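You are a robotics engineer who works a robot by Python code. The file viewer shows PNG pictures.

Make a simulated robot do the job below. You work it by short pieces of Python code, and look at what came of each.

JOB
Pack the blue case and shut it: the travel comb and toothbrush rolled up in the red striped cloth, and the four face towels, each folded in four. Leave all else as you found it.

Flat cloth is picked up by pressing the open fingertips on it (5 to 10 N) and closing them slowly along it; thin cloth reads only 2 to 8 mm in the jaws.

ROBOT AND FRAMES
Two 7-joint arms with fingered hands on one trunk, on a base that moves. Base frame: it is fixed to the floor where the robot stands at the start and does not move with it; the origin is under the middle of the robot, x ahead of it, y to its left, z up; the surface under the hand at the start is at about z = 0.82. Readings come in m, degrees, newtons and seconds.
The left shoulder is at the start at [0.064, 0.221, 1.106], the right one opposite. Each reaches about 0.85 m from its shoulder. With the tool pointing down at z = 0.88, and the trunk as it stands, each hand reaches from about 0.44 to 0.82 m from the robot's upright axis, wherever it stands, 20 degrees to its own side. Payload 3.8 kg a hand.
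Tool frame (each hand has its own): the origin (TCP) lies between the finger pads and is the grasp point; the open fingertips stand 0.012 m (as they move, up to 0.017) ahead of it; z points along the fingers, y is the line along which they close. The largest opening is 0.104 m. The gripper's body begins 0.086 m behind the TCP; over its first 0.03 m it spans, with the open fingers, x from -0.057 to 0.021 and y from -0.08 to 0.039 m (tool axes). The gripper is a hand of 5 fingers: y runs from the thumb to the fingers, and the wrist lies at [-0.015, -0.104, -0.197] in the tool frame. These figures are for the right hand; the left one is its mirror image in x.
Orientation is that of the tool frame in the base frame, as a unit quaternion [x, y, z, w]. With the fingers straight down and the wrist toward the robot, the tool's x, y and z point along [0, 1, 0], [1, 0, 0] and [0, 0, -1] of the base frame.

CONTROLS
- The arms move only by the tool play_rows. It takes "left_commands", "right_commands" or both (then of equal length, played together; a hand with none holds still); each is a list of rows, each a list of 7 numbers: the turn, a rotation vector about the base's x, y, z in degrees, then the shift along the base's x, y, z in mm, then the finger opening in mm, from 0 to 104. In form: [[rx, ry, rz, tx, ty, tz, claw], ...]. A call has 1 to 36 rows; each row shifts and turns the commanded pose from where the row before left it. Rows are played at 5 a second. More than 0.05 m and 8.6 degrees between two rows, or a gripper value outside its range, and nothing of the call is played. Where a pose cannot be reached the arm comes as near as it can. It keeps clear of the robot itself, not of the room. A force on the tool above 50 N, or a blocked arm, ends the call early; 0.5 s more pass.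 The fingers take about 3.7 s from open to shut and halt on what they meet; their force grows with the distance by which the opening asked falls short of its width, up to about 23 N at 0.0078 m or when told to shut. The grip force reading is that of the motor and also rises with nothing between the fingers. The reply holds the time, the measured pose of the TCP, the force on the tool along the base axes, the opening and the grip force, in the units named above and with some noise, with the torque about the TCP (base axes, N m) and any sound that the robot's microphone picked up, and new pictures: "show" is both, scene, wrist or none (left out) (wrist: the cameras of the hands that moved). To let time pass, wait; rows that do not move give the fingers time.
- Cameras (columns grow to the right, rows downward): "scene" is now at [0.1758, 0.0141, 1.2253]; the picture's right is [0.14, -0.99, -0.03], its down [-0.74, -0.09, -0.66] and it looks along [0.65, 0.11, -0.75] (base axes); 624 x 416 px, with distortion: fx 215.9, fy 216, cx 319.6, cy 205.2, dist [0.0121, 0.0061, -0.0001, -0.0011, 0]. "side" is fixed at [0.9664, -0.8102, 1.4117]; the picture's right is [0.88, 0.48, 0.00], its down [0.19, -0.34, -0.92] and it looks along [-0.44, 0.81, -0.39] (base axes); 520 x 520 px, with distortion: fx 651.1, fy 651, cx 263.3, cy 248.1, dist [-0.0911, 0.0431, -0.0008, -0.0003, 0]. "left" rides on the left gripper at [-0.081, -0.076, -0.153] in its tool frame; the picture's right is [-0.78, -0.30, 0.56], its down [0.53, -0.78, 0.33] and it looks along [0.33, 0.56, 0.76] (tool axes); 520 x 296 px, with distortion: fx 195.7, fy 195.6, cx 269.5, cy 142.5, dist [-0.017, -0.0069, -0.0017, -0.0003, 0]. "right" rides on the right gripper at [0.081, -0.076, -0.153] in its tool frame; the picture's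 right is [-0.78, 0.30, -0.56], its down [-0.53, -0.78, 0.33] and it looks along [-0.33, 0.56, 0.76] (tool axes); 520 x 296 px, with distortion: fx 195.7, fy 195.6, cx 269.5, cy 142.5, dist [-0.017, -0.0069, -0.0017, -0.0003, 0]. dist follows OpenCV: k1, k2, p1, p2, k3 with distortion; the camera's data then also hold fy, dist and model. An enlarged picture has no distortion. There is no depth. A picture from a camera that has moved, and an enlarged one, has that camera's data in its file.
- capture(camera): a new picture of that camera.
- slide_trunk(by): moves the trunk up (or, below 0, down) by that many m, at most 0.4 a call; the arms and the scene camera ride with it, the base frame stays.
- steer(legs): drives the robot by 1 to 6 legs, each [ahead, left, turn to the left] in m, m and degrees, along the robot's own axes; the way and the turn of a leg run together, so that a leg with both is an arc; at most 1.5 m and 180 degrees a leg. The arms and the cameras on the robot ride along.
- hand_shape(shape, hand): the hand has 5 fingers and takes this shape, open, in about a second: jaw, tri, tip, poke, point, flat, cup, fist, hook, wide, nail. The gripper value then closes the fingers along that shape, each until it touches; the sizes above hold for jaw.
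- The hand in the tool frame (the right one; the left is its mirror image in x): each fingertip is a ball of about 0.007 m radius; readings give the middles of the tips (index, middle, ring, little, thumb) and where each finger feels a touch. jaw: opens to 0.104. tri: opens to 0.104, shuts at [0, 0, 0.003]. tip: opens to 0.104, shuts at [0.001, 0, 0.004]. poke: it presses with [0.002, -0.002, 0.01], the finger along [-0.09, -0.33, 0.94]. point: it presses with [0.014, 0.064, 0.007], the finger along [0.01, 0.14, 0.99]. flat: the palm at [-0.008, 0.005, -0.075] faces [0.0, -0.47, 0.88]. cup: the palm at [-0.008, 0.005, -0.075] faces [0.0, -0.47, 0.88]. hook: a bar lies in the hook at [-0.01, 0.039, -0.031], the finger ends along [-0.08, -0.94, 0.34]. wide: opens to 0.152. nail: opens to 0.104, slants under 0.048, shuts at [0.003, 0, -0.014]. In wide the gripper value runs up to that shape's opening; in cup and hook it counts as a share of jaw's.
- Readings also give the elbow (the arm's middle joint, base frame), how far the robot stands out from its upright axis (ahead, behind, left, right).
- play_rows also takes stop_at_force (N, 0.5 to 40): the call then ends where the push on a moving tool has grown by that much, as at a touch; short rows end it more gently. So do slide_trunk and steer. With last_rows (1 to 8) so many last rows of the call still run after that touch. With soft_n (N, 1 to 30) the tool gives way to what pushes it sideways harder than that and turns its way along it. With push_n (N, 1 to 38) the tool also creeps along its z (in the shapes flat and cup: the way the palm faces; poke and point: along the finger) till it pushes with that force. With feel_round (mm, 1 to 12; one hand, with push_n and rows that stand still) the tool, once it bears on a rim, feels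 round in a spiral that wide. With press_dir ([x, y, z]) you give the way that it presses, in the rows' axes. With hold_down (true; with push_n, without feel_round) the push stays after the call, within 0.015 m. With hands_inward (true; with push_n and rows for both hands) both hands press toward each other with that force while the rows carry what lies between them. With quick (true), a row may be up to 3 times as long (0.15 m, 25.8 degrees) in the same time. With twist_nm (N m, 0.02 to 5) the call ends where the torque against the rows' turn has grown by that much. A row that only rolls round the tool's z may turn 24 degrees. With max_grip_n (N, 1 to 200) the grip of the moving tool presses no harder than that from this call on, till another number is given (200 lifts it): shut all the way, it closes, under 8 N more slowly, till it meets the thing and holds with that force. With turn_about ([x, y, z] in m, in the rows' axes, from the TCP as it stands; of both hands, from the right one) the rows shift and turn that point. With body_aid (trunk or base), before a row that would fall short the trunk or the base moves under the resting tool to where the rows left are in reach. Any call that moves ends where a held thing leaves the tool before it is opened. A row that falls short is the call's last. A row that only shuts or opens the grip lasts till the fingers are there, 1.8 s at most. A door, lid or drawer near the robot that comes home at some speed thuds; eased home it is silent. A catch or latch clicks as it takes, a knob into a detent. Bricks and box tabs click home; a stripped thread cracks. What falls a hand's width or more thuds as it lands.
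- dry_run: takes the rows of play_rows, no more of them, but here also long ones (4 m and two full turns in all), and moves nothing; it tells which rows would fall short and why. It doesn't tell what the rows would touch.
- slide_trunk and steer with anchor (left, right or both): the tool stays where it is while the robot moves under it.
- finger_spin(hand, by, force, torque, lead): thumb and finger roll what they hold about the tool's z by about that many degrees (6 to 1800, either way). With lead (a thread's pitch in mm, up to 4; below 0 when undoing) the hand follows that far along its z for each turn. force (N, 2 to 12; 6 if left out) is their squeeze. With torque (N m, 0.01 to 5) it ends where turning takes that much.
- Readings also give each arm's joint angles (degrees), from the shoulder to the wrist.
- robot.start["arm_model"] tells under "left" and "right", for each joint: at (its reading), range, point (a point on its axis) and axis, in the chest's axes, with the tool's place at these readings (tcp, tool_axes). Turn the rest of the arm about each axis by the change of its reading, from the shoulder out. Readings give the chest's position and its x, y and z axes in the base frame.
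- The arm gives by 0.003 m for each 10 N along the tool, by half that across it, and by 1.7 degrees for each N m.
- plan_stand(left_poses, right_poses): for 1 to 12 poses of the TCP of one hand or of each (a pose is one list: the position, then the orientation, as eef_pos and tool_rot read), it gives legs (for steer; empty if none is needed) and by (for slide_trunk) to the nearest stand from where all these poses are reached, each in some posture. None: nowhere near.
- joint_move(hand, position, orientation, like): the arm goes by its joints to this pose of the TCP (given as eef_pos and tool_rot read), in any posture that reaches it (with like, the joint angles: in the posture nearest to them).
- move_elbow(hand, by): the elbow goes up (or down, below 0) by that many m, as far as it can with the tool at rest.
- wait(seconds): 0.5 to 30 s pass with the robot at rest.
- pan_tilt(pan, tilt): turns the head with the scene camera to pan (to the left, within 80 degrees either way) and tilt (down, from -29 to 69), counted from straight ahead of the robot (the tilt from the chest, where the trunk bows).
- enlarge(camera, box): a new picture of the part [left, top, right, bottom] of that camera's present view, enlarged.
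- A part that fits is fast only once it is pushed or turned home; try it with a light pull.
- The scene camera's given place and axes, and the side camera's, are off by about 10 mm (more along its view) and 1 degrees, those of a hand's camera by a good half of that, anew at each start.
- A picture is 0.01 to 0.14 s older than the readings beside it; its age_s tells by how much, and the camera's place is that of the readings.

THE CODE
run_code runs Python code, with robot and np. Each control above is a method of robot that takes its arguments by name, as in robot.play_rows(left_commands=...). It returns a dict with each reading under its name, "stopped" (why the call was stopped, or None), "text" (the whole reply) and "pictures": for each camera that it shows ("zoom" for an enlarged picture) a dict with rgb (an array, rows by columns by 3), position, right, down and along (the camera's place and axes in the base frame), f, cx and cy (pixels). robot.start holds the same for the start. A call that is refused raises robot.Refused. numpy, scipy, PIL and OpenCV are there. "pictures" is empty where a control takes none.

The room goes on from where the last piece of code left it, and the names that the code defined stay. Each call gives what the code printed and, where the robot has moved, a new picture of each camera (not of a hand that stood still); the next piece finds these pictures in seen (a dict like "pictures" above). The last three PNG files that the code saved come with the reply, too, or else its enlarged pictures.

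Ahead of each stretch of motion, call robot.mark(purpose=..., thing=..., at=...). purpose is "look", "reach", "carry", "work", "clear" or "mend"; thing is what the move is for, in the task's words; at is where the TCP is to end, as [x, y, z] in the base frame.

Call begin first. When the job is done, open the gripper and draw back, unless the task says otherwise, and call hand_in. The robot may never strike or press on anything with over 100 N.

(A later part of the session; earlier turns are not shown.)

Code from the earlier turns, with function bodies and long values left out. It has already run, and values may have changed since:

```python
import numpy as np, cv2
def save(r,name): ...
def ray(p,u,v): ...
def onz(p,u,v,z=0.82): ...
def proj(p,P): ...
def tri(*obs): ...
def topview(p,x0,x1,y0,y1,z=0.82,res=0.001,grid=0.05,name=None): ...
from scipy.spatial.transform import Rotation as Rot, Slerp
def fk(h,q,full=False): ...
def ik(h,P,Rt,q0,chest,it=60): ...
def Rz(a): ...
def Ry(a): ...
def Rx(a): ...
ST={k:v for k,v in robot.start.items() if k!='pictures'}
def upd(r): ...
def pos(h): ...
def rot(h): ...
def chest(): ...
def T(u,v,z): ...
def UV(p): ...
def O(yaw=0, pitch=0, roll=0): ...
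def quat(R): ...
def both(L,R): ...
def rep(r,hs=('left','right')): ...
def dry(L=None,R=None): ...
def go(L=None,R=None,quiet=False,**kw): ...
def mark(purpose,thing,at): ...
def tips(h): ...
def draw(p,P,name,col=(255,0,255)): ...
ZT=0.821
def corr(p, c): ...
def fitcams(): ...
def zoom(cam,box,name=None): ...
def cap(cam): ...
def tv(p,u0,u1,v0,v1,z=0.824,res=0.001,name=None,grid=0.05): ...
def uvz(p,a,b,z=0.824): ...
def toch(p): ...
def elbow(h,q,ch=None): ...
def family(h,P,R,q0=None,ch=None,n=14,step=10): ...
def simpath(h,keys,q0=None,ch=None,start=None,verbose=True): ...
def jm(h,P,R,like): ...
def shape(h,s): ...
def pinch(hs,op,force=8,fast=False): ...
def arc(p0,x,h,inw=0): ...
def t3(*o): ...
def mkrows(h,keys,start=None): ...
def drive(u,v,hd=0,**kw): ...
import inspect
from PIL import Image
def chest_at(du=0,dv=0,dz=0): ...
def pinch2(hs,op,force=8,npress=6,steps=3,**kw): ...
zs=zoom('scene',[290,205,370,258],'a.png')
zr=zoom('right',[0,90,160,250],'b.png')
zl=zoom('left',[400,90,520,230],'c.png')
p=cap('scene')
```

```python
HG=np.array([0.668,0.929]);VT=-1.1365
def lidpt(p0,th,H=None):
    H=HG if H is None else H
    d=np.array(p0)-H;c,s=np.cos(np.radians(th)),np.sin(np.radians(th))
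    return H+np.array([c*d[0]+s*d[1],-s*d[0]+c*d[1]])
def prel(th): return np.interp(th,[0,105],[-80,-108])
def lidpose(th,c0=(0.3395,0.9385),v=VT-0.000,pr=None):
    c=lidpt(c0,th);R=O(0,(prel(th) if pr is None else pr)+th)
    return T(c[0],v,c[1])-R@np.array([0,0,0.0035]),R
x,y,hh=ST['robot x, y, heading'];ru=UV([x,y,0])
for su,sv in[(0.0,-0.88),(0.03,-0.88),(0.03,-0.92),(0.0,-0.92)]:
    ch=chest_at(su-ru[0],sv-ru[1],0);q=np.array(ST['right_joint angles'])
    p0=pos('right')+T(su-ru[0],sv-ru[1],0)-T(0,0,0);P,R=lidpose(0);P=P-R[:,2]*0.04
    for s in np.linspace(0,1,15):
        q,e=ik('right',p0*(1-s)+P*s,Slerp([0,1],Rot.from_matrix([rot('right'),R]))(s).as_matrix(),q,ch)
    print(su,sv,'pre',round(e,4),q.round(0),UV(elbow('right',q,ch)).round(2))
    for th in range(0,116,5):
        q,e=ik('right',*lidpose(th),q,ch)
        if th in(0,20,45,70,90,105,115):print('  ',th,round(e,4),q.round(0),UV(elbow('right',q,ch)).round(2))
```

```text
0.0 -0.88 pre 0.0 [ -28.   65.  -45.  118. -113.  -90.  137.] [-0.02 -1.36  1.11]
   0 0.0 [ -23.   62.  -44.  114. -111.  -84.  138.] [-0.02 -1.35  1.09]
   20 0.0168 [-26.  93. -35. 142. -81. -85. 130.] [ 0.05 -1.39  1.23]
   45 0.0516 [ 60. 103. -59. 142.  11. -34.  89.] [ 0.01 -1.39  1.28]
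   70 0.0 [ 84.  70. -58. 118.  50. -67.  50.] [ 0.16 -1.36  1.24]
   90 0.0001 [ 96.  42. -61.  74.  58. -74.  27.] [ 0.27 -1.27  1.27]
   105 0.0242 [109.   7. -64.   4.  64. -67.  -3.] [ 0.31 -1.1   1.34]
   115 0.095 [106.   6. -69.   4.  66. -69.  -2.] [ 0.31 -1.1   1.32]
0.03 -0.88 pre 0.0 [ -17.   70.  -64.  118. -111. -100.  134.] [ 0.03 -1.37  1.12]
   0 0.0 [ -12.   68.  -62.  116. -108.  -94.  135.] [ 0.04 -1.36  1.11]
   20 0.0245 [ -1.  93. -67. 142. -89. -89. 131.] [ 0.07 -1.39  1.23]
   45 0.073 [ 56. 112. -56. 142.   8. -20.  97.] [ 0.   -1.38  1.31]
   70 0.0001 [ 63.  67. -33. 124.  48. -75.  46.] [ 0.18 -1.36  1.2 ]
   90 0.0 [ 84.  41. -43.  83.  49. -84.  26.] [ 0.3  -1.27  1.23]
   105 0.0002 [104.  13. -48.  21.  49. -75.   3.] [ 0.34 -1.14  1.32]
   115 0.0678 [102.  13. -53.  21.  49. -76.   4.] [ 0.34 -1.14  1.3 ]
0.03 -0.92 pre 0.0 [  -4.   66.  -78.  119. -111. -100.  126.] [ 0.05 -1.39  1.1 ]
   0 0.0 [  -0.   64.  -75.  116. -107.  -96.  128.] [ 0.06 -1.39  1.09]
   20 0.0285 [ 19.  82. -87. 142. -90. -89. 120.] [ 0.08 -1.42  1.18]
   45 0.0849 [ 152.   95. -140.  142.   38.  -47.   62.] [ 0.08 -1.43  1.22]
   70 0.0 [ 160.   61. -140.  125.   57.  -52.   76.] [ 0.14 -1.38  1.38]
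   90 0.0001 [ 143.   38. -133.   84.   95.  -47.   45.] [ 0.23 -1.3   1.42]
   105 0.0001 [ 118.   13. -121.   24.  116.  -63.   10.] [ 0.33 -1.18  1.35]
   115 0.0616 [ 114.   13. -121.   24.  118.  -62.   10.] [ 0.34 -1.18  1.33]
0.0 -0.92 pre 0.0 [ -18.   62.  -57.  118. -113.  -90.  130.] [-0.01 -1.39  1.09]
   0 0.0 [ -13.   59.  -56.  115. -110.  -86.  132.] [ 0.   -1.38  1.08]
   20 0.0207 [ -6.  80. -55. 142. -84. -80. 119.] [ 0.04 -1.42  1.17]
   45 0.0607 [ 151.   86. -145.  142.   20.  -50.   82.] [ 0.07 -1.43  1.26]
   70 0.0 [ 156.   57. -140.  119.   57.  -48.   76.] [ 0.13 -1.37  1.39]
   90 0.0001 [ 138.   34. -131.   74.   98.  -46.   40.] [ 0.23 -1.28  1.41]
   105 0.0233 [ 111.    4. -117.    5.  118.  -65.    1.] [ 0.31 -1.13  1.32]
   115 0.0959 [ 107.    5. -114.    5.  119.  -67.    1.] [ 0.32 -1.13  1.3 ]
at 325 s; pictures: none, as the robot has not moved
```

```python
def prel(th): return np.interp(th,[0,15,80,105],[-78,-78,-90,-110])
for su,sv in[(-0.10,-0.90),(-0.13,-0.90),(-0.13,-0.95),(-0.16,-0.95),(-0.16,-1.0),(-0.16,-1.116)]:
    ch=chest_at(su-ru[0],sv-ru[1],0);q=np.array(ST['right_joint angles'])
    p0=pos('right')+T(su-ru[0],sv-ru[1],0)-T(0,0,0);P,R=lidpose(0);P=P-R[:,2]*0.04
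    for s in np.linspace(0,1,15):
        q,e=ik('right',p0*(1-s)+P*s,Slerp([0,1],Rot.from_matrix([rot('right'),R]))(s).as_matrix(),q,ch)
    print(su,sv,'pre',round(e,4),q.round(0),UV(elbow('right',q,ch)).round(2))
    for th in range(0,91,5):
        P,R=lidpose(th);q,e=ik('right',P,R,q,ch)
        if th in(0,20,35,50,65,75,80,85,90):print('  ',th,round(e,4),q.round(0),UV(elbow('right',q,ch)).round(2),'wrist',UV(P+R@np.array([-0.015,-0.104,-0.197])).round(2))
```

```text
-0.1 -0.9 pre 0.0 [ -32.   36.  -16.  114. -128.  -54.  146.] [-0.18 -1.29  1.03]
   0 0.0 [ -23.   34.  -18.  108. -128.  -51.  147.] [-0.15 -1.28  1.01] wrist [ 0.12 -1.15  0.88]
   20 0.0001 [-26.  36.  -1. 139. -49. -28.  76.] [-0.16 -1.29  1.02] wrist [ 0.14 -1.15  1.06]
   35 0.0002 [  2.  62.  -7. 141.  -2. -54.  63.] [-0.04 -1.37  1.1 ] wrist [ 0.19 -1.15  1.19]
   50 0.0001 [ 43.  56. -23. 125.  28. -70.  45.] [ 0.06 -1.35  1.13] wrist [ 0.26 -1.15  1.29]
   65 0.0 [ 68.  40. -32.  97.  37. -81.  30.] [ 0.15 -1.29  1.17] wrist [ 0.37 -1.15  1.38]
   75 0.0001 [ 83.  29. -37.  70.  39. -82.  20.] [ 0.2  -1.24  1.22] wrist [ 0.44 -1.15  1.42]
   80 0.0 [ 91.  22. -39.  51.  39. -80.  13.] [ 0.21 -1.21  1.26] wrist [ 0.48 -1.15  1.43]
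   85 0.0002 [100.  13. -39.  27.  39. -72.   6.] [ 0.21 -1.16  1.3 ] wrist [ 0.51 -1.15  1.44]
   90 0.0225 [109.   4. -42.   4.  41. -63.  -1.] [ 0.21 -1.12  1.34] wrist [ 0.55 -1.15  1.44]
-0.13 -0.9 pre 0.0 [ -26.   35.  -17.  111. -127.  -51.  146.] [-0.19 -1.28  1.02]
   0 0.0 [ -18.   33.  -19.  104. -127.  -48.  147.] [-0.16 -1.27  1.  ] wrist [ 0.12 -1.15  0.88]
   20 0.0002 [ -13.  -21.   14.  134. -134.   29.  124.] [-0.15 -1.02  0.97] wrist [ 0.14 -1.15  1.06]
   35 0.0143 [  12.  -21.   18.  135. -162.   59.  146.] [-0.03 -1.02  0.97] wrist [ 0.19 -1.15  1.19]
   50 0.0575 [  36.  -21.   28.  121. -162.   75.  143.] [ 0.07 -1.03  1.02] wrist [ 0.26 -1.15  1.29]
   65 0.0384 [  61.    9.    4.   87. -162.   86.  170.] [ 0.16 -1.17  1.12] wrist [ 0.37 -1.15  1.38]
   75 0.0356 [  83.   10.   -4.   52. -162.   82.  170.] [ 0.19 -1.17  1.22] wrist [ 0.44 -1.15  1.42]
   80 0.0189 [ 109.    5.  -12.    4. -162.   64.  170.] [ 0.17 -1.14  1.35] wrist [ 0.48 -1.15  1.43]
   85 0.0249 [ 108.    5.  -11.    4. -162.   60.  170.] [ 0.17 -1.14  1.35] wrist [ 0.51 -1.15  1.44]
   90 0.0429 [ 111.    4.  -12.    4. -162.   51.  170.] [ 0.17 -1.13  1.36] wrist [ 0.55 -1.15  1.44]
-0.13 -0.95 pre 0.0 [ -22.   32.  -24.  111. -126.  -51.  138.] [-0.18 -1.31  1.  ]
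   0 0.0 [ -14.   29.  -25.  105. -125.  -49.  140.] [-0.15 -1.3   0.99] wrist [ 0.12 -1.15  0.88]
   20 0.0 [-14.  27. -12. 134. -46. -31.  62.] [-0.15 -1.3   0.98] wrist [ 0.14 -1.15  1.06]
   35 0.0001 [ 15.  38. -17. 135.  -7. -60.  45.] [-0.02 -1.34  1.02] wrist [ 0.19 -1.15  1.19]
   50 0.0 [ 44.  33. -22. 119.  15. -78.  33.] [ 0.09 -1.32  1.07] wrist [ 0.26 -1.15  1.29]
   65 0.0 [ 68.  23. -26.  89.  23. -84.  24.] [ 0.16 -1.27  1.15] wrist [ 0.37 -1.15  1.38]
   75 0.0002 [ 84.  15. -28.  59.  25. -81.  16.] [ 0.19 -1.23  1.22] wrist [ 0.44 -1.15  1.42]
   80 0.0002 [ 97.   7. -29.  32.  26. -74.   9.] [ 0.19 -1.19  1.29] wrist [ 0.48 -1.15  1.43]
   85 0.0194 [109.  -0. -31.   4.  28. -62.   3.] [ 0.17 -1.15  1.35] wrist [ 0.51 -1.15  1.44]
   90 0.0457 [108.  -1. -34.   4.  30. -60.   4.] [ 0.18 -1.15  1.34] wrist [ 0.55 -1.15  1.44]
-0.16 -0.95 pre 0.0 [ -17.   30.  -25.  108. -124.  -49.  138.] [-0.19 -1.3   0.99]
   0 0.0 [  -9.   28.  -26.  100. -124.  -47.  140.] [-0.16 -1.29  0.98] wrist [ 0.12 -1.15  0.88]
   20 0.0 [ -7.  29. -15. 129. -44. -33.  63.] [-0.14 -1.3   0.98] wrist [ 0.14 -1.15  1.06]
   35 0.0001 [ 21.  38. -20. 129.  -6. -58.  46.] [-0.03 -1.34  1.03] wrist [ 0.19 -1.15  1.19]
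   50 0.0 [ 48.  33. -25. 112.  15. -74.  34.] [ 0.07 -1.31  1.08] wrist [ 0.26 -1.15  1.29]
   65 0.0 [ 72.  22. -29.  80.  24. -79.  23.] [ 0.14 -1.26  1.17] wrist [ 0.37 -1.15  1.38]
   75 0.0 [ 90.  11. -31.  43.  26. -74.  13.] [ 0.16 -1.21  1.26] wrist [ 0.44 -1.15  1.42]
   80 0.0166 [102.   4. -33.  19.  29. -67.   7.] [ 0.16 -1.17  1.31] wrist [ 0.48 -1.15  1.43]
   85 0.0436 [101.   4. -37.  19.  31. -65.   8.] [ 0.16 -1.17  1.31] wrist [ 0.51 -1.15  1.44]
   90 0.0707 [100.   5. -41.  19.  33. -63.   9.] [ 0.16 -1.17  1.3 ] wrist [ 0.55 -1.15  1.44]
-0.16 -1.0 pre 0.0 [ -12.   27.  -33.  106. -121.  -52.  130.] [-0.17 -1.34  0.98]
   0 0.0 [  -5.   25.  -33.   99. -121.  -50.  132.] [-0.14 -1.33  0.97] wrist [ 0.12 -1.15  0.88]
   20 0.0 [ -5.  17. -20. 128. -48. -33.  55.] [-0.14 -1.3   0.96] wrist [ 0.14 -1.15  1.06]
   35 0.0001 [ 21.  22. -22. 128. -14. -61.  35.] [-0.02 -1.32  0.99] wrist [ 0.19 -1.15  1.19]
   50 0.0 [ 46.  16. -21. 111.   3. -78.  26.] [ 0.08 -1.29  1.05] wrist [ 0.26 -1.15  1.29]
   65 0.0 [ 69.   9. -21.  79.  10. -83.  19.] [ 0.15 -1.25  1.15] wrist [ 0.37 -1.15  1.38]
   75 0.0001 [ 90.   1. -20.  41.  13. -75.  13.] [ 0.16 -1.21  1.25] wrist [ 0.44 -1.15  1.42]
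   80 0.0189 [101.  -2. -21.  19.  15. -67.  10.] [ 0.16 -1.19  1.31] wrist [ 0.48 -1.15  1.43]
   85 0.045 [100.  -2. -24.  19.  16. -66.  10.] [ 0.16 -1.2   1.31] wrist [ 0.51 -1.15  1.44]
   90 0.0711 [ 99.  -1. -26.  19.  17. -64.  11.] [ 0.16 -1.2   1.3 ] wrist [ 0.55 -1.15  1.44]
-0.16 -1.116 pre 0.0 [   1.   18.  -51.   98. -115.  -60.  116.] [-0.12 -1.4   0.96]
   0 0.0 [   7.   15.  -50.   90. -114.  -59.  119.] [-0.09 -1.39  0.96] wrist [ 0.12 -1.15  0.88]
   20 0.0 [  1.   3. -35. 118. -65. -39.  56.] [-0.11 -1.33  0.95] wrist [ 0.14 -1.15  1.06]
   35 0.0001 [ 20.  -6. -30. 118. -35. -60.  27.] [-0.02 -1.29  0.97] wrist [ 0.19 -1.15  1.19]
   50 0.0 [ 43. -14. -20. 102. -23. -76.  17.] [ 0.07 -1.25  1.05] wrist [ 0.26 -1.15  1.29]
   65 0.0001 [ 69. -18.  -9.  69. -17. -80.  15.] [ 0.14 -1.24  1.16] wrist [ 0.37 -1.15  1.38]
   75 0.0018 [104. -17.  -1.  11. -11. -62.  19.] [ 0.14 -1.25  1.32] wrist [ 0.44 -1.15  1.42]
   80 0.037 [108. -15.   1.   4. -10. -60.  19.] [ 0.13 -1.26  1.34] wrist [ 0.48 -1.15  1.43]
   85 0.0621 [107. -15.   2.   4. -10. -59.  18.] [ 0.14 -1.26  1.34] wrist [ 0.51 -1.15  1.44]
   90 0.087 [107. -14.   3.   4. -11. -57.  18.] [ 0.14 -1.26  1.34] wrist [ 0.55 -1.15  1.44]
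at 325 s; pictures: none, as the robot has not moved
```

```python
VT=-1.129
P0,R0=lidpose(0,v=VT)
mark('reach','blue case lid tab',P0)
drive(-0.11,-0.955,0)
k=[(4,T(0.295,VT,0.992),O(0,-40),44),(4,T(0.280,VT,0.962),O(0,-66),30),(3,P0-R0[:,2]*0.030,R0,26)]
print(dry(None,k+[(3,P0,None,None)])['text'][:200]);simpath('right',k)
```

```text
t 327.3 stopped: None
  left uvz [ 0.3416 -0.7775  0.9998] ypr [ -2.8 -20.2  -0. ] F [-0.2, -0.3, -0.5] open 0.0598 grip 0.1 q [8.2, 47.0, -22.1, 139.3, 8.6, -72.8, 46.6]
  right uvz [ 0.3365 -1.1359  1.0007] ypr [  1.4 -20.2  -0.1] F [0.2, -0.3, 0.0] open 0.0586 grip 0.0 q [5.4, 45.0, -19.3, 140.1, 7.8, -73.5, 44.8]
robot uv [-0.1067 -0.9533] hd -0.3 [0.5, 0.36, 0.5, 0.5]
right hand would fall short: row 2, 3, 4 (row 2: joint 4 at its end (1 is at the shoulder); short by 0.008 m and 2.0 degrees; another posture of the arm reaches the last pose; with body_aid the robot looks for a place from which the rows are in reach)
right fingertips at the last pose, as now bent (base frame): [[0.552, -1.038, 0.974], [0.556, -1.056, 0.974], [0.555, -1.072, 0.975], [0.547, -1.09, 0.98], [0.537, -1.048, 0.902]]
right hand would fall short: row 2, 3, 4 (row 2: joint 4 at its end (1 is at the shoulder); short by 0.008 m and 2.0 degrees; another posture of the arm reaches the last pose; with body_aid the robot 
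right max err 0.0212 lowest elbow 1.031 [  -2.   49.  -53.  111. -104.  -72.  127.] [-0.0842 -1.3785  1.0334]
at 327 s; pictures: scene, right, left, side
```

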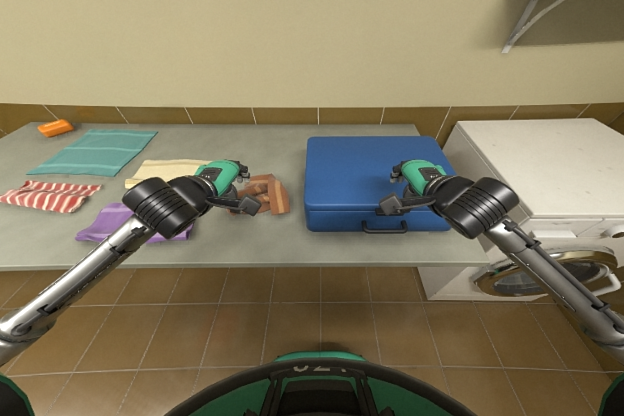

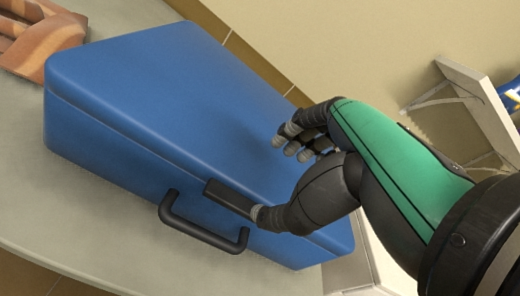

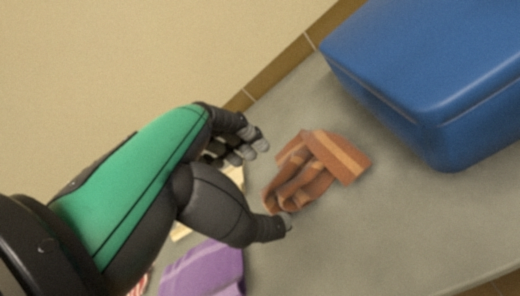

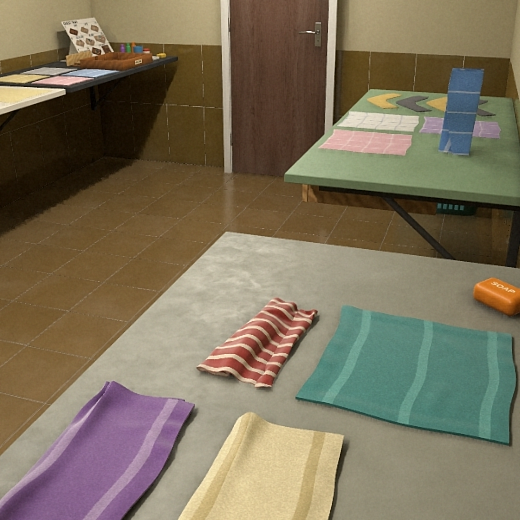

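```python
k=[(4,T(0.325,VT,0.992),O(0,-48),42),(3,T(0.306,VT,0.965),O(0,-68),30),(3,P0-R0[:,2]*0.030,R0,26)]
print(dry(None,k+[(3,P0,None,None)])['text'][:200]);q=simpath('right',k)
arc=[(2,*lidpose(th,v=VT),None) for th in range(8,81,8)]
print(dry(None,k+[(3,P0,None,None)]+arc)['text'][:300])
zr=zoom('right',[140,160,280,260],'a.png')
zs=zoom('scene',[345,195,425,248],'b.png')
```

```text
every row is in reach
right fingertips at the last pose, as now bent (base frame): [[0.552, -1.038, 0.974], [0.556, -1.056, 0.974], [0.555, -1.072, 0.975], [0.547, -1.09, 0.981], [0.537, -1.048, 0.902]]
every row is in reach
right fingertips at the last pose, as now bent (base frame): [[0.552, -1.038, 0.974], [0.556, -1.056, 0.974], [0.555, -1.072, 0.975], [0.547, -1.09, 0.981], [0.537, -1.048, 0.902
right max err 0.0008 lowest elbow 1.001 [ -21.   33.  -28.  111. -124.  -54.  136.] [-0.1614 -1.3184  1.0009]
every row is in reach
right fingertips at the last pose, as now bent (base frame): [[0.856, -0.98, 1.26], [0.859, -0.998, 1.26], [0.862, -1.014, 1.264], [0.866, -1.029, 1.276], [0.786, -1.001, 1.248]]
every row is in reach
right fingertips at the last pose, as now bent (base frame): [[0.856, -0.98, 1.26], [0.859, -0.998, 1.26], [0.862, -1.014, 1.264], [0.866, -1.029, 1.276], [0.786, -1.001, 1.248]]
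at 327 s; pictures: scene, side, a.png, b.png
```

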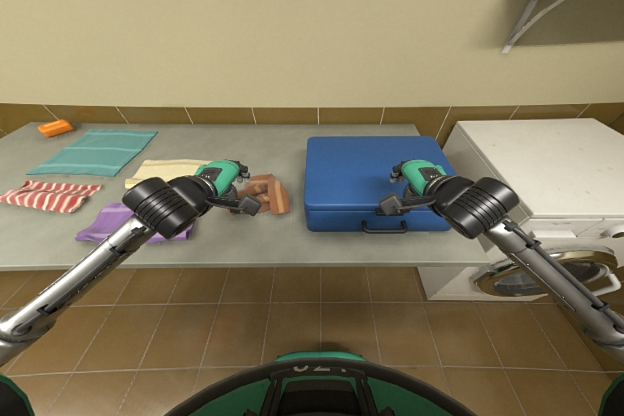

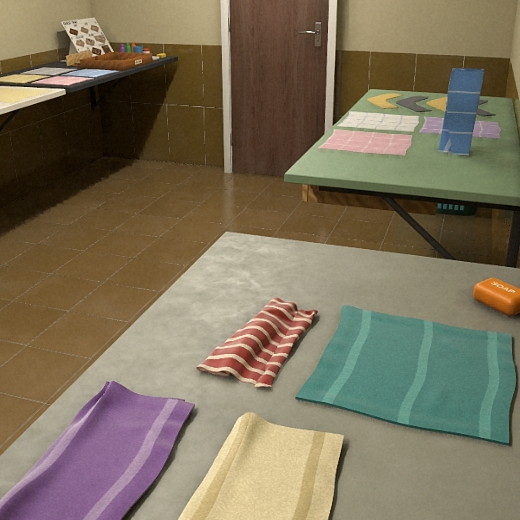

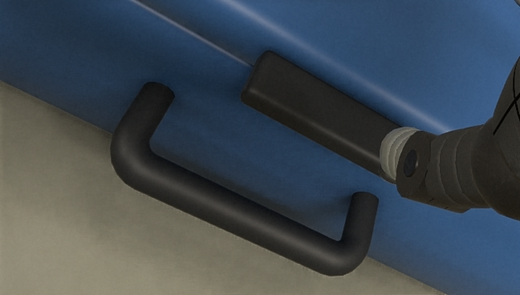

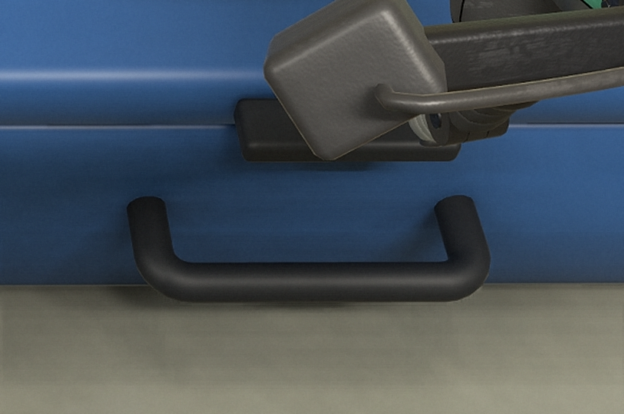

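```python
zr0=zr
r=go(None,k)
zr=zoom('right',[170,90,350,250],'a.png')
p=cap('right')
tab=[T(u,v,z) for u in(0.3305,0.349) for v in(-1.1035,-1.1695) for z in(0.934,0.943)]
im=Image.fromarray(zr['rgb']).resize((1040,590),Image.BICUBIC)
from PIL import ImageDraw
d=ImageDraw.Draw(im)
for X in tab:
    x,y=np.array(proj(zr,X)).ravel()[:2]*2;d.ellipse([x-3,y-3,x+3,y+3],outline='red')
for X in tips('right'):
    x,y=np.array(proj(zr,X)).ravel()[:2]*2;d.ellipse([x-3,y-3,x+3,y+3],outline='yellow')
im.save('a.png')
```

```text
t 329.7 stopped: None
  right uvz [ 0.3066 -1.1306  0.945 ] ypr [ -1. -78.   1.] F [0.1, -0.2, -0.3] open 0.0262 grip 0.0 q [-20.7, 33.4, -29.0, 111.5, -123.4, -54.4, 135.3]
   > right joints allow a turn about the tool's z of: [90.0, -160.0]
at 330 s; pictures: scene, right, side, a.png
```

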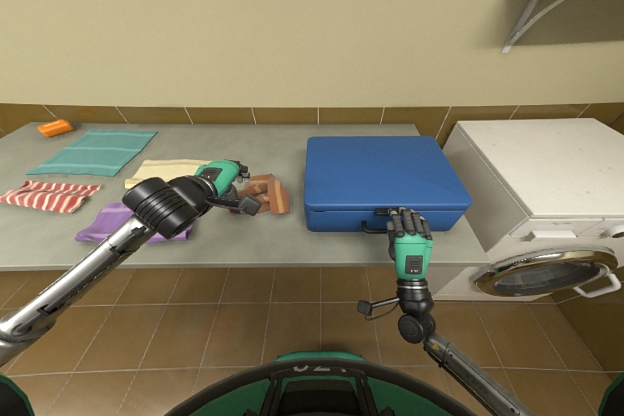

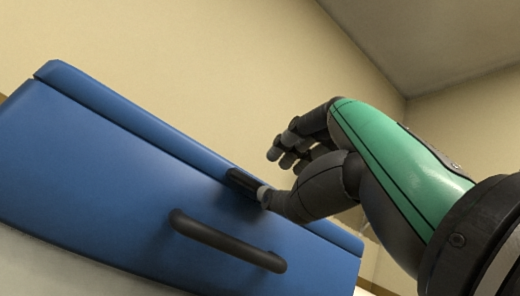

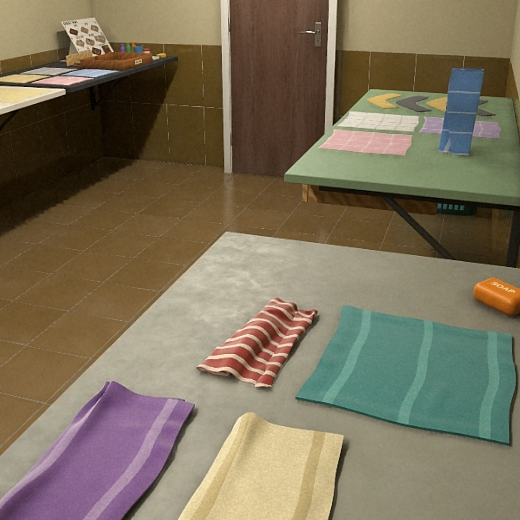

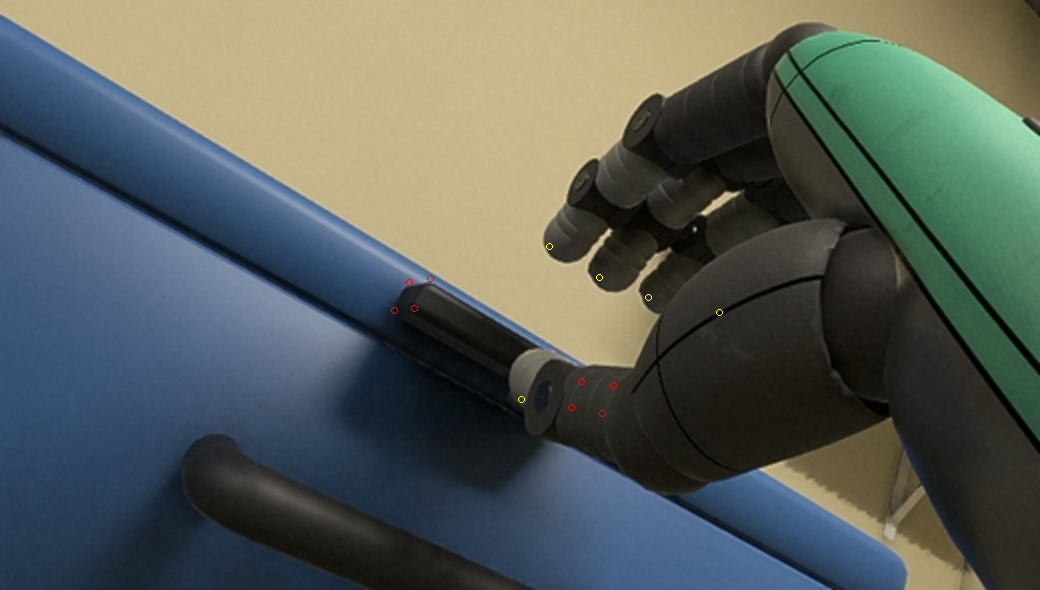

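```python
r=go(None,[(3,P0,None,24),(1,None,None,13)],stop_at_force=5)
print(ST.get('right_touches',None),[k for k in ST if 'touch' in k])
if not r['stopped']:
    mark('work','blue case lid (open)',lidpose(80,v=VT)[0])
    r=go(None,[(3,*lidpose(2,v=VT),None),(3,*lidpose(6,v=VT),None)],stop_at_force=9)
    print(r['text'][-700:])
zr=zoom('right',[170,90,350,250],'a.png')
```

```text
t 333.1 stopped: None
  right uvz [ 0.3363 -1.1286  0.9398] ypr [ -0.4 -77.9   0.6] F [0.5, -1.1, -3.3] open 0.0131 grip 1.9 q [-15.6, 30.8, -29.1, 107.1, -123.3, -51.9, 136.2]
   > right_touch: [[0.0065, 0.0022, 0.0041], -, -, -, [0.0002, -0.0089, 0.0008]]
   > right joints allow a turn about the tool's z of: [90.0, -160.0]
None ['left_touch', 'right_touch']
t 334.2 stopped: stopped in row 2 (right hand): the held thing left the tool; the commanded pose is now the measured one
  right uvz [ 0.3359 -1.1284  0.9427] ypr [ -0.4 -77.3   0.5] F [-0.9, -1.0, -4.7] open 0.0134 grip 0.1 q [-16.1, 31.0, -28.6, 108.3, -122.4, -50.9, 135.3]
   > right_touch: [-, -, -, -, [0.0008, -0.0112, 0.0017]]
   > right joints allow a turn about the tool's z of: [80.0, -170.0]
   > stopped in row 2 (right hand): the held thing left the tool; the commanded pose is now the measured one
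04], [-0.0268, 0.0139, 0.0003], [-0.0423, 0.0159, -0.0125], [-0.0003, -0.0173, 0.0042]]
right_touch: [-, -, -, -, [0.0008, -0.0112, 0.0017]]
right_joint angles: [-16.1, 31.0, -28.6, 108.3, -122.4, -50.9, 135.3]
right_elbow: [0.107, -1.316, 0.991]
right joints allow a turn about the tool's z of: [80.0, -170.0]
trunk travel left (down, up): [-0.316, 0.141]
robot x, y, heading: [0.074, -0.9568, 10.5]
stands out: [0.5, 0.36, 0.5, 0.44]
chest position: [0.0612, -0.9593, 1.2443]
chest axes: [[0.9816, 0.1834, -0.0539], [-0.1837, 0.983, 0.0002], [0.053, 0.0097, 0.9985]]
head pan, tilt: [0.1, 45.9]
stopped in row 2 (right hand): the held thing left the tool; the commanded pose is now the measured one
at 334 s; pictures: scene, right, side, a.png
```

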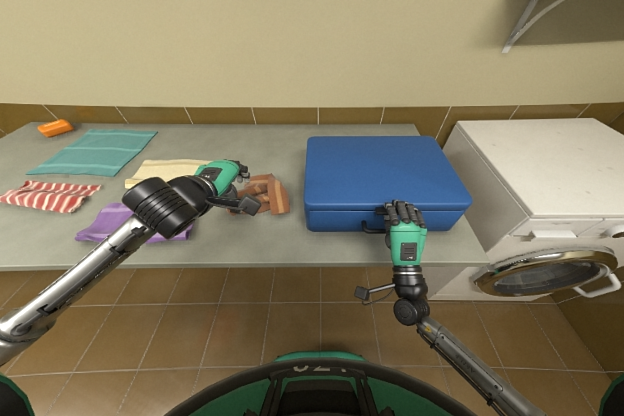

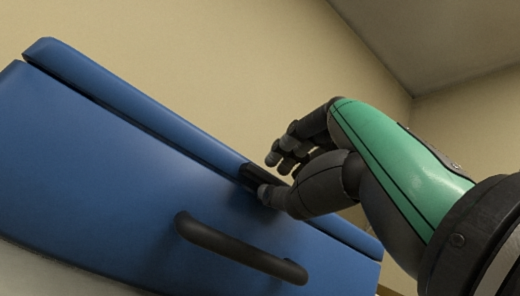

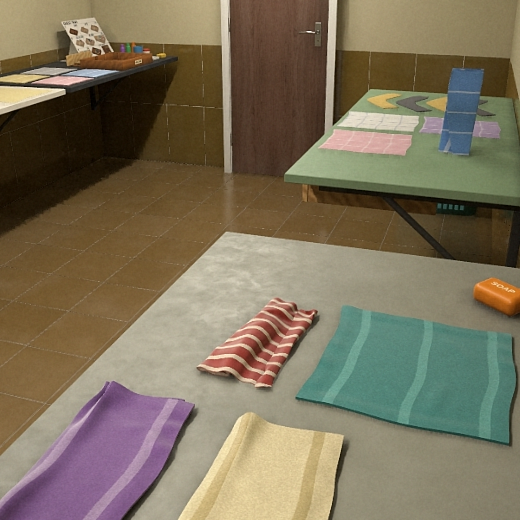

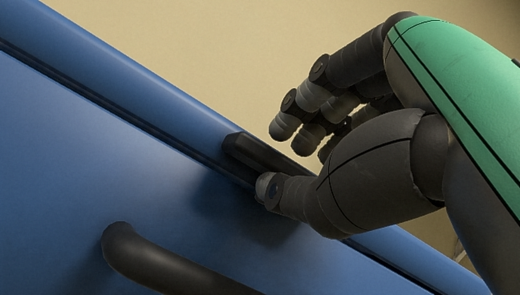

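```python
HG=np.array([0.668,0.9265]);C0=(0.3405,0.936)
LP=lambda th,**k: lidpose(th,c0=C0,v=VT,**k)
r=go(None,[(1,*LP(1.5),4),(1,*LP(2.5),0)],max_grip_n=9)
k=[(1,*LP(5),None)]+[(2,*LP(th),None) for th in(12,19,26,33,40)]
r=go(None,k)
zr=zoom('right',[170,90,350,250],'a.png')
```

```text
t 335.2 stopped: None
  right uvz [ 0.3374 -1.1282  0.9517] ypr [ -0.8 -75.5   1. ] F [-1.3, -0.6, -0.6] open 0.0045 grip 9.3 q [-17.4, 31.1, -26.9, 111.7, -119.4, -47.4, 132.2]
   > right_touch: [-, -, -, -, [0.0, -0.0139, 0.0021]]
   > right joints allow a turn about the tool's z of: [80.0, -270.0]
t 337.9 stopped: None
  right uvz [ 0.4219 -1.1284  1.1467] ypr [  0.4 -42.6  -0.2] F [1.2, 2.2, -3.7] open 0.0045 grip 9.4 q [22.6, 33.2, -18.7, 135.0, -0.8, -69.3, 37.7]
   > right_touch: [[0.0064, -0.0011, 0.0039], [-0.0113, -0.0008, 0.0039], [-0.0276, -0.0019, 0.0009], -, [-0.0001, -0.0122, 0.0024]]
   > right joints allow a turn about the tool's z of: [100.0, -250.0]
at 338 s; pictures: scene, right, side, a.png
```

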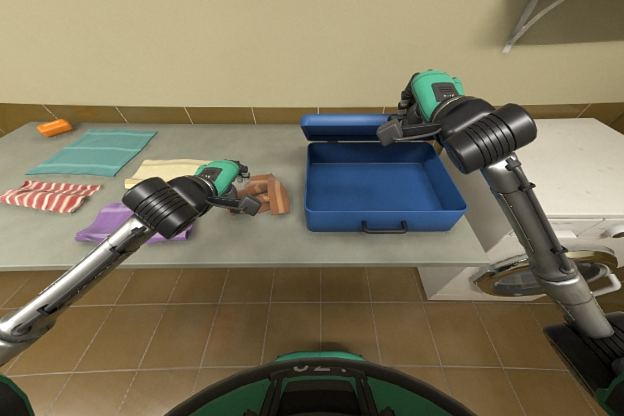

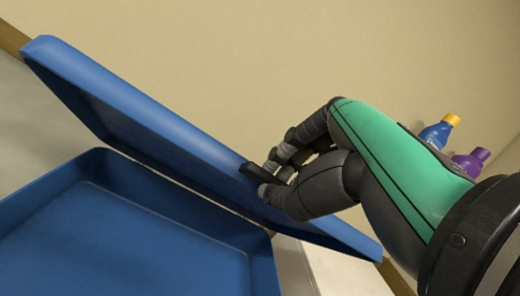

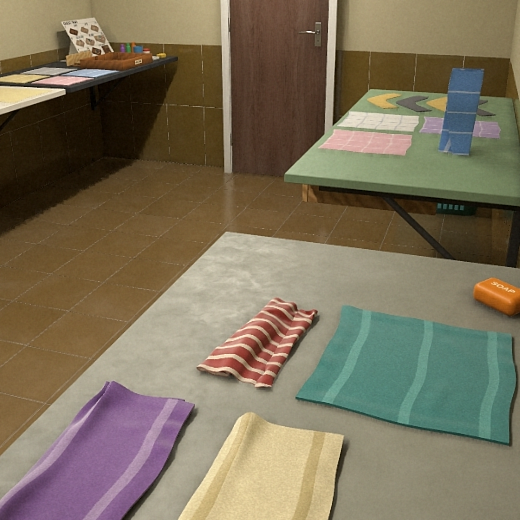

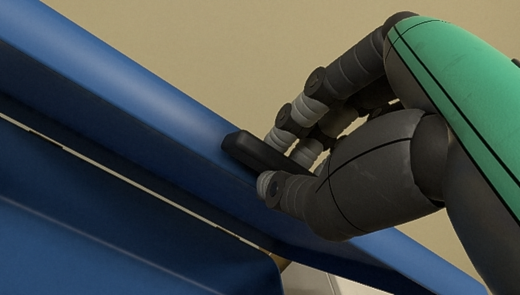

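```python
C0=(0.3415,0.936)
k=[(2,*LP(th),None) for th in(47,55,63,70,76,80)]
print(dry(None,k)['text'][:22])
r=go(None,k)
zr=zoom('right',[170,90,350,250],'a.png')
```

```text
every row is in reach
right fingertips at the last pose, as now bent (base frame): [[0.824, -0.988, 1.251], [0.827, -1.005, 1.251], [0.829, -1.022, 1.253], [0.829, -1.037, 1.266], [0.805, -0.998, 1.247]]
every row is in reach

t 340.9 stopped: None
  right uvz [ 0.6193 -1.1284  1.2539] ypr [ 0.2 -9.9 -0.1] F [-1.1, 2.3, -2.2] open 0.0048 grip 9.1 q [89.5, 7.3, -24.8, 46.1, 21.3, -81.6, 11.9]
   > right_touch: [[0.0062, -0.0015, 0.0035], [-0.0106, -0.0011, 0.0044], [-0.0274, -0.0018, 0.001], -, [-0.0003, -0.0109, 0.0031]]
   > right joints allow a turn about the tool's z of: [40.0, -30.0]
at 341 s; pictures: scene, right, side, a.png
```

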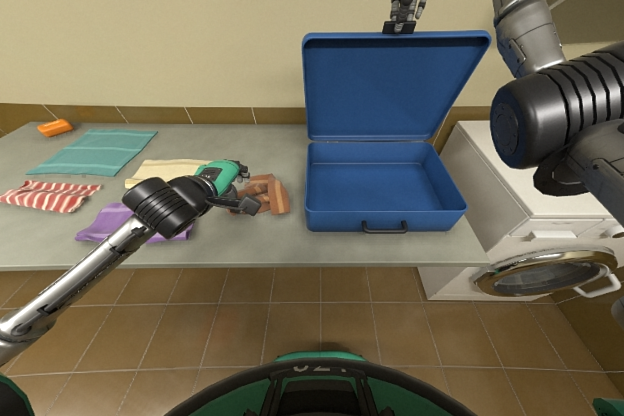

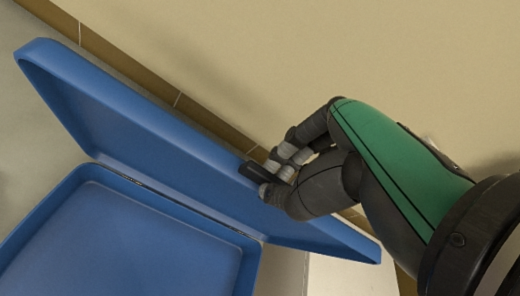

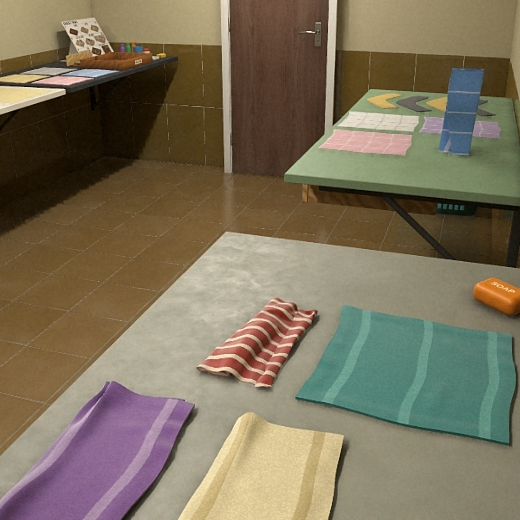

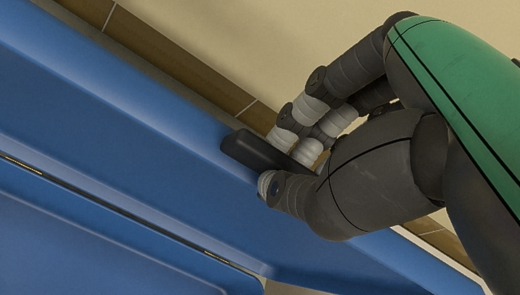

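```python
drive(0.05,-0.953,0,anchor='right')
def prel(th): return np.interp(th,[0,15,80,100,115],[-78,-78,-90,-104,-118])
k=[(2,*LP(th),None) for th in(84,88,92,96,100,104,108,112)]
print(dry(None,k)['text'][:200]);simpath('right',k)
r=go(None,k[:4],stop_at_force=5)
zr=zoom('right',[170,90,350,250],'a.png')
```

```text
t 344.6 stopped: None
  left uvz [ 0.501  -0.7756  0.9992] ypr [ -2.6 -20.2   0.1] F [-0.3, -0.2, 0.1] open 0.0598 grip 0.1 q [8.2, 47.0, -22.1, 139.3, 8.6, -72.8, 46.6]
  right uvz [ 0.6225 -1.1297  1.2545] ypr [ -0.1 -10.2  -0.2] F [-0.4, 2.3, -0.5] open 0.0051 grip 9.7 q [69.2, 19.3, -20.3, 99.4, 25.4, -110.0, 23.6]
   > right_touch: [[0.0066, -0.0019, 0.0026], [-0.0104, -0.0014, 0.0044], [-0.0272, -0.0006, 0.0], -, [-0.0006, -0.0101, 0.0029]]
robot uv [ 0.05   -0.9553] hd -0.1 [0.61, 0.35, 0.5, 0.38]
right hand would fall short: row 16 (row 16: the arm is stretched; short by 0.008 m and 0.0 degrees; the last pose is in reach with the trunk moved by 0.1 m; with body_aid the robot looks for a place from which the rows are in reach)
right fingertips at the last pose, as now bent (base frame): [[0.999, -0.954, 1.226], [1.002, -0.971, 1.225], [1.005, -0.987, 1.229], [1.006, -1.003, 1.24], [0.981, -0.964, 1.224]]
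right hand would fall short: row 16 (row 16: the arm is stretched; short by 0.008 m and 0.0 degrees; the last pose is in reach with the trunk moved by 0.1 m; with body_aid the robot looks for a place 
right max err 0.0060 lowest elbow 1.160 [101.   1. -27.  17.  24. -73.   7.] [ 0.3656 -1.1665  1.3113]
t 347.3 stopped: stopped in row 5 (right hand): the force on the tool changed by as much as was asked; the commanded pose now lies on the row's line, as far along as the tool got
  right uvz [ 0.6687 -1.1293  1.2588] ypr [-0.1 -7.3 -0. ] F [0.9, -0.2, 1.4] open 0.0045 grip 8.7 q [75.8, 16.1, -22.3, 83.7, 24.7, -104.7, 20.1]
   > right_touch: [[0.0055, -0.0003, 0.0022], [-0.0106, -0.0011, 0.0047], [-0.0267, -0.0003, 0.0001], -, [-0.0002, -0.0108, 0.0039]]
   > right joints allow a turn about the tool's z of: [100.0, -90.0]
   > stopped in row 5 (right hand): the force on the tool changed by as much as was asked; the commanded pose now lies on the row's line, as far along as the tool got
at 347 s; pictures: scene, right, left, side, a.png
```

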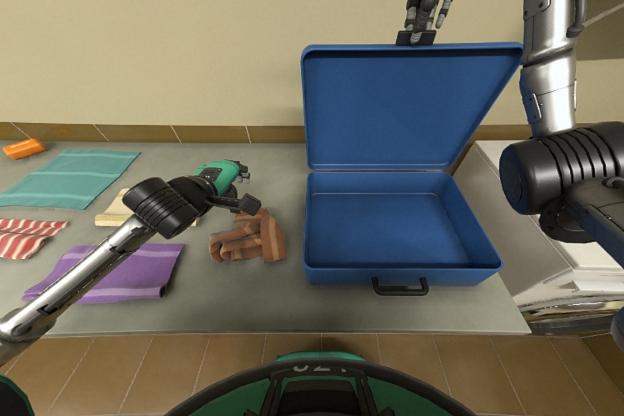

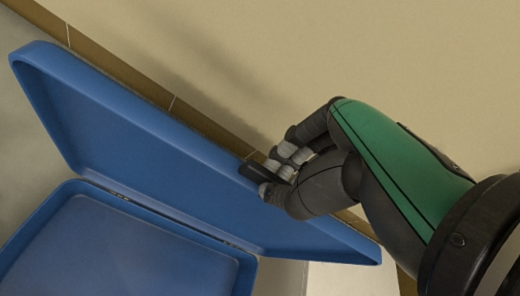

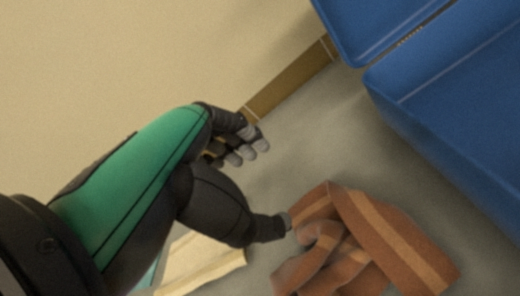

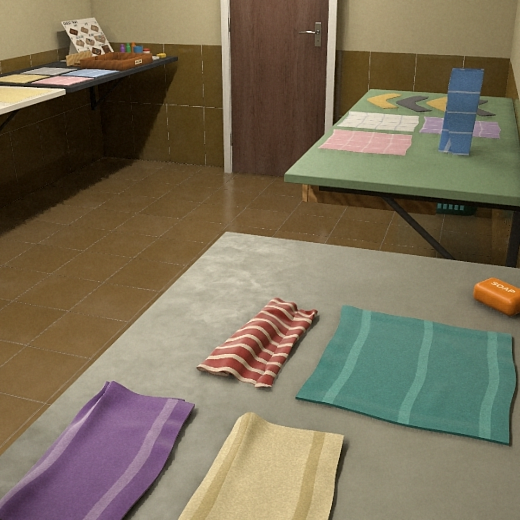

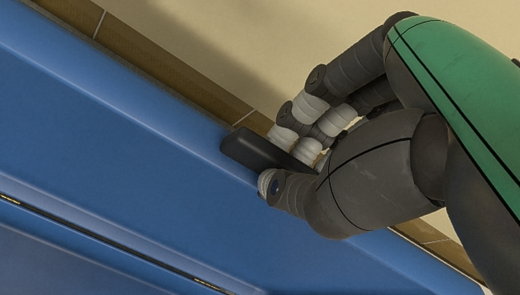

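```python
C0=(0.340,0.936)
k=[(2,*LP(th),None) for th in(92,96,100,104,108)]
r=go(None,k,stop_at_force=7)
zr=zoom('right',[170,90,350,250],'a.png')
```

```text
t 352.0 stopped: stopped in row 9 (right hand): the force on the tool changed by as much as was asked; the commanded pose now lies on the row's line, as far along as the tool got
  right uvz [ 0.7608 -1.1294  1.2476] ypr [ 0.5 -3.5  0.5] F [1.3, -0.5, 0.0] open 0.0045 grip 9.1 q [91.3, 7.3, -24.5, 43.6, 23.4, -87.3, 11.0]
   > right_touch: [[0.0055, 0.0017, 0.0018], [-0.0117, 0.0005, 0.0018], [-0.0268, 0.0009, -0.0008], -, [-0.0002, -0.0117, 0.0061]]
   > right joints allow a turn about the tool's z of: [40.0, -30.0]
   > stopped in row 9 (right hand): the force on the tool changed by as much as was asked; the commanded pose now lies on the row's line, as far along as the tool got
at 352 s; pictures: scene, right, side, a.png
```

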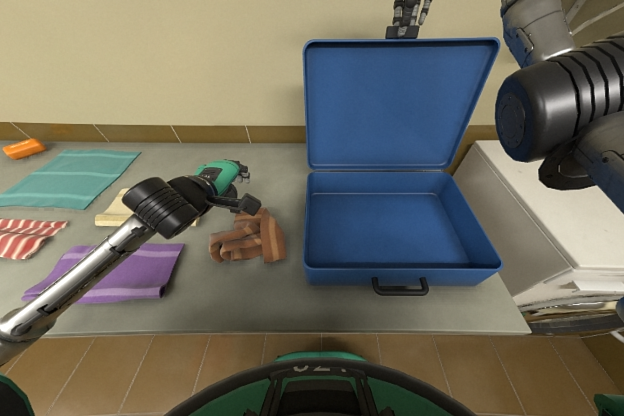

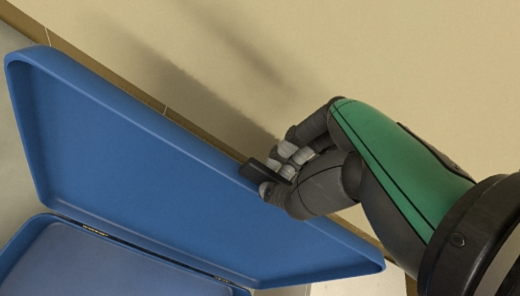

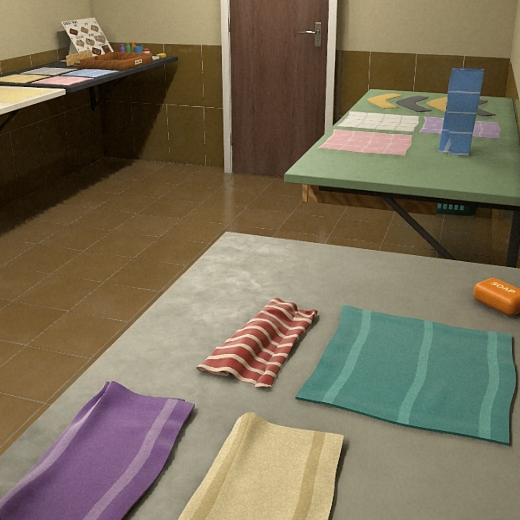

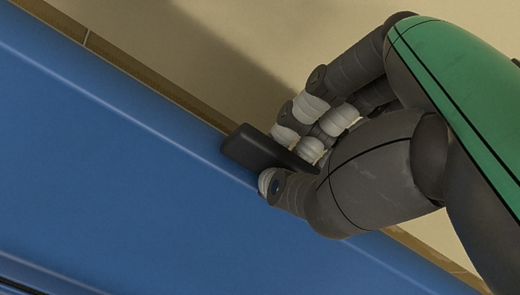

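```python
mark('clear','blue case lid',T(0.70,VT,1.30))
r=go(None,[(2,None,None,34)],max_grip_n=200)
print(ST['right_touch'])
zr=zoom('right',[170,90,350,250],'a.png')
zs=zoom('scene',[290,10,520,300],'b.png')
```

```text
t 354.4 stopped: None
  right uvz [ 0.7614 -1.1303  1.2456] ypr [ 0.4 -3.8  0.4] F [0.3, -0.2, 0.3] open 0.032 grip 0.0 q [90.8, 7.5, -24.5, 44.1, 23.2, -87.1, 11.1]
   > left_mean force: [-0.19, -0.32, -0.17]
   > right_mean force: [0.14, -0.33, 0.13]
   > right joints allow a turn about the tool's z of: [40.0, -30.0]
[[0.0055, 0.0017, 0.0018], [-0.0117, 0.0005, 0.0018], [-0.0268, 0.0009, -0.0008], None, [-0.0002, -0.0117, 0.0061]]
at 354 s; pictures: scene, right, side, a.png, b.png
```

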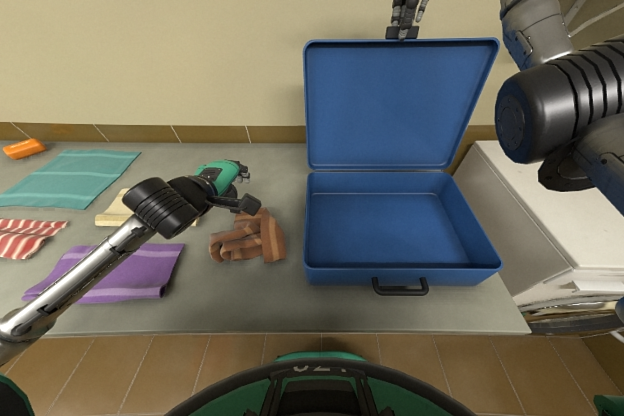

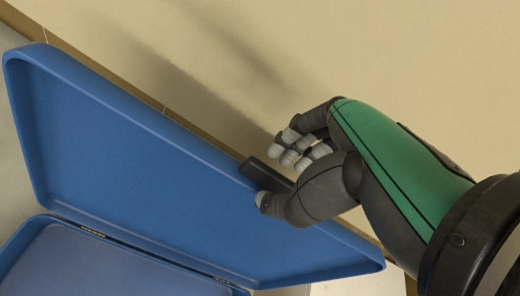

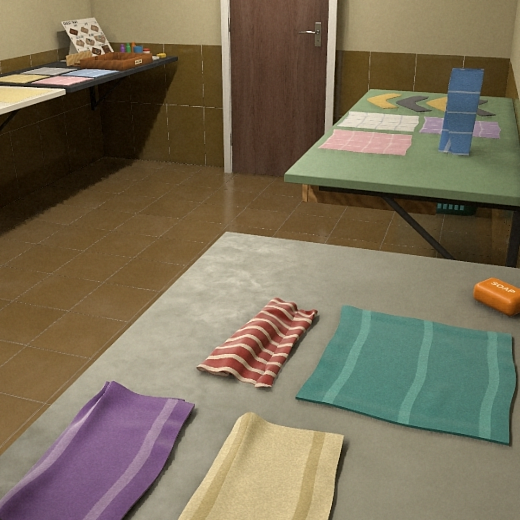

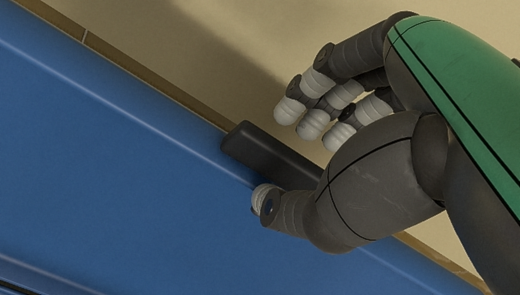

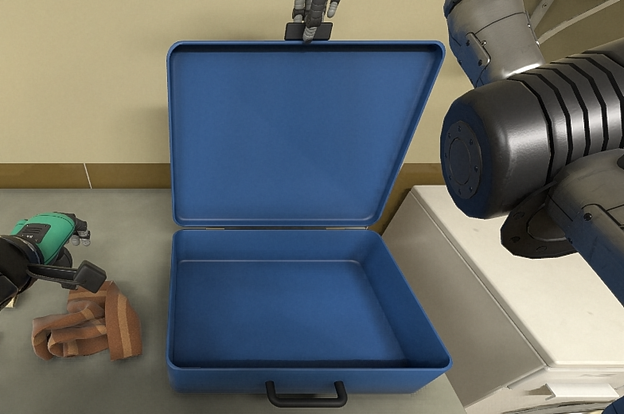

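```python
LIDOPEN=(pos('right').copy(),rot('right').copy())
k=[(2,T(0.762,VT,1.272),O(0,-6),40),(4,T(0.690,VT,1.285),O(0,-14),50),(6,T(0.560,-1.125,1.17),O(4,-16),60),(6,T(0.505,-1.115,1.01),O(8,-12),60)]
print(dry(None,k)['text'][:200]);simpath('right',k)
p=cap('scene');PCASE=p
tv(p,0.28,0.78,-1.42,-0.85,z=0.927,res=0.0007,name='a.png')
tv(p,0.28,0.78,-1.42,-0.85,z=0.826,res=0.0007,name='b.png')
if dry(None,k)['text'].startswith('every row'): r=go(None,k)
```

```text
every row is in reach
right fingertips at the last pose, as now bent (base frame): [[0.726, -0.987, 1.012], [0.731, -1.003, 1.012], [0.737, -1.019, 1.016], [0.74, -1.034, 1.028], [0.682, -1.008, 1.002]]
every row is in reach
right fingertips at the last pose, as now bent (base frame): [[0.726, -0.987, 1.012], [0.731, -1.003, 1.012], [0.737, -1.019, 1.016], [0.74, -1.034, 1.028], [0.682, -1.008, 1.002
right max err 0.0002 lowest elbow 1.001 [ 13.  33. -16. 135.  18. -84.  28.] [ 0.1519 -1.3243  1.0013]
every row is in reach
right fingertips at the last pose, as now bent (base frame): [[0.726, -0.987, 1.012], [0.731, -1.003, 1.012], [0.737, -1.019, 1.016], [0.74, -1.034, 1.028], [0.682, -1.008, 1.002]]
t 358.5 stopped: None
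  right uvz [ 0.5041 -1.1149  1.0109] ypr [  7.9 -12.2  -0. ] F [0.1, -0.2, 0.0] open 0.0608 grip 0.0 q [13.9, 35.0, -17.7, 135.5, 18.8, -83.8, 30.3]
   > right joints allow a turn about the tool's z of: [70.0, -230.0]
at 358 s; pictures: scene, right, side, a.png, b.png
```

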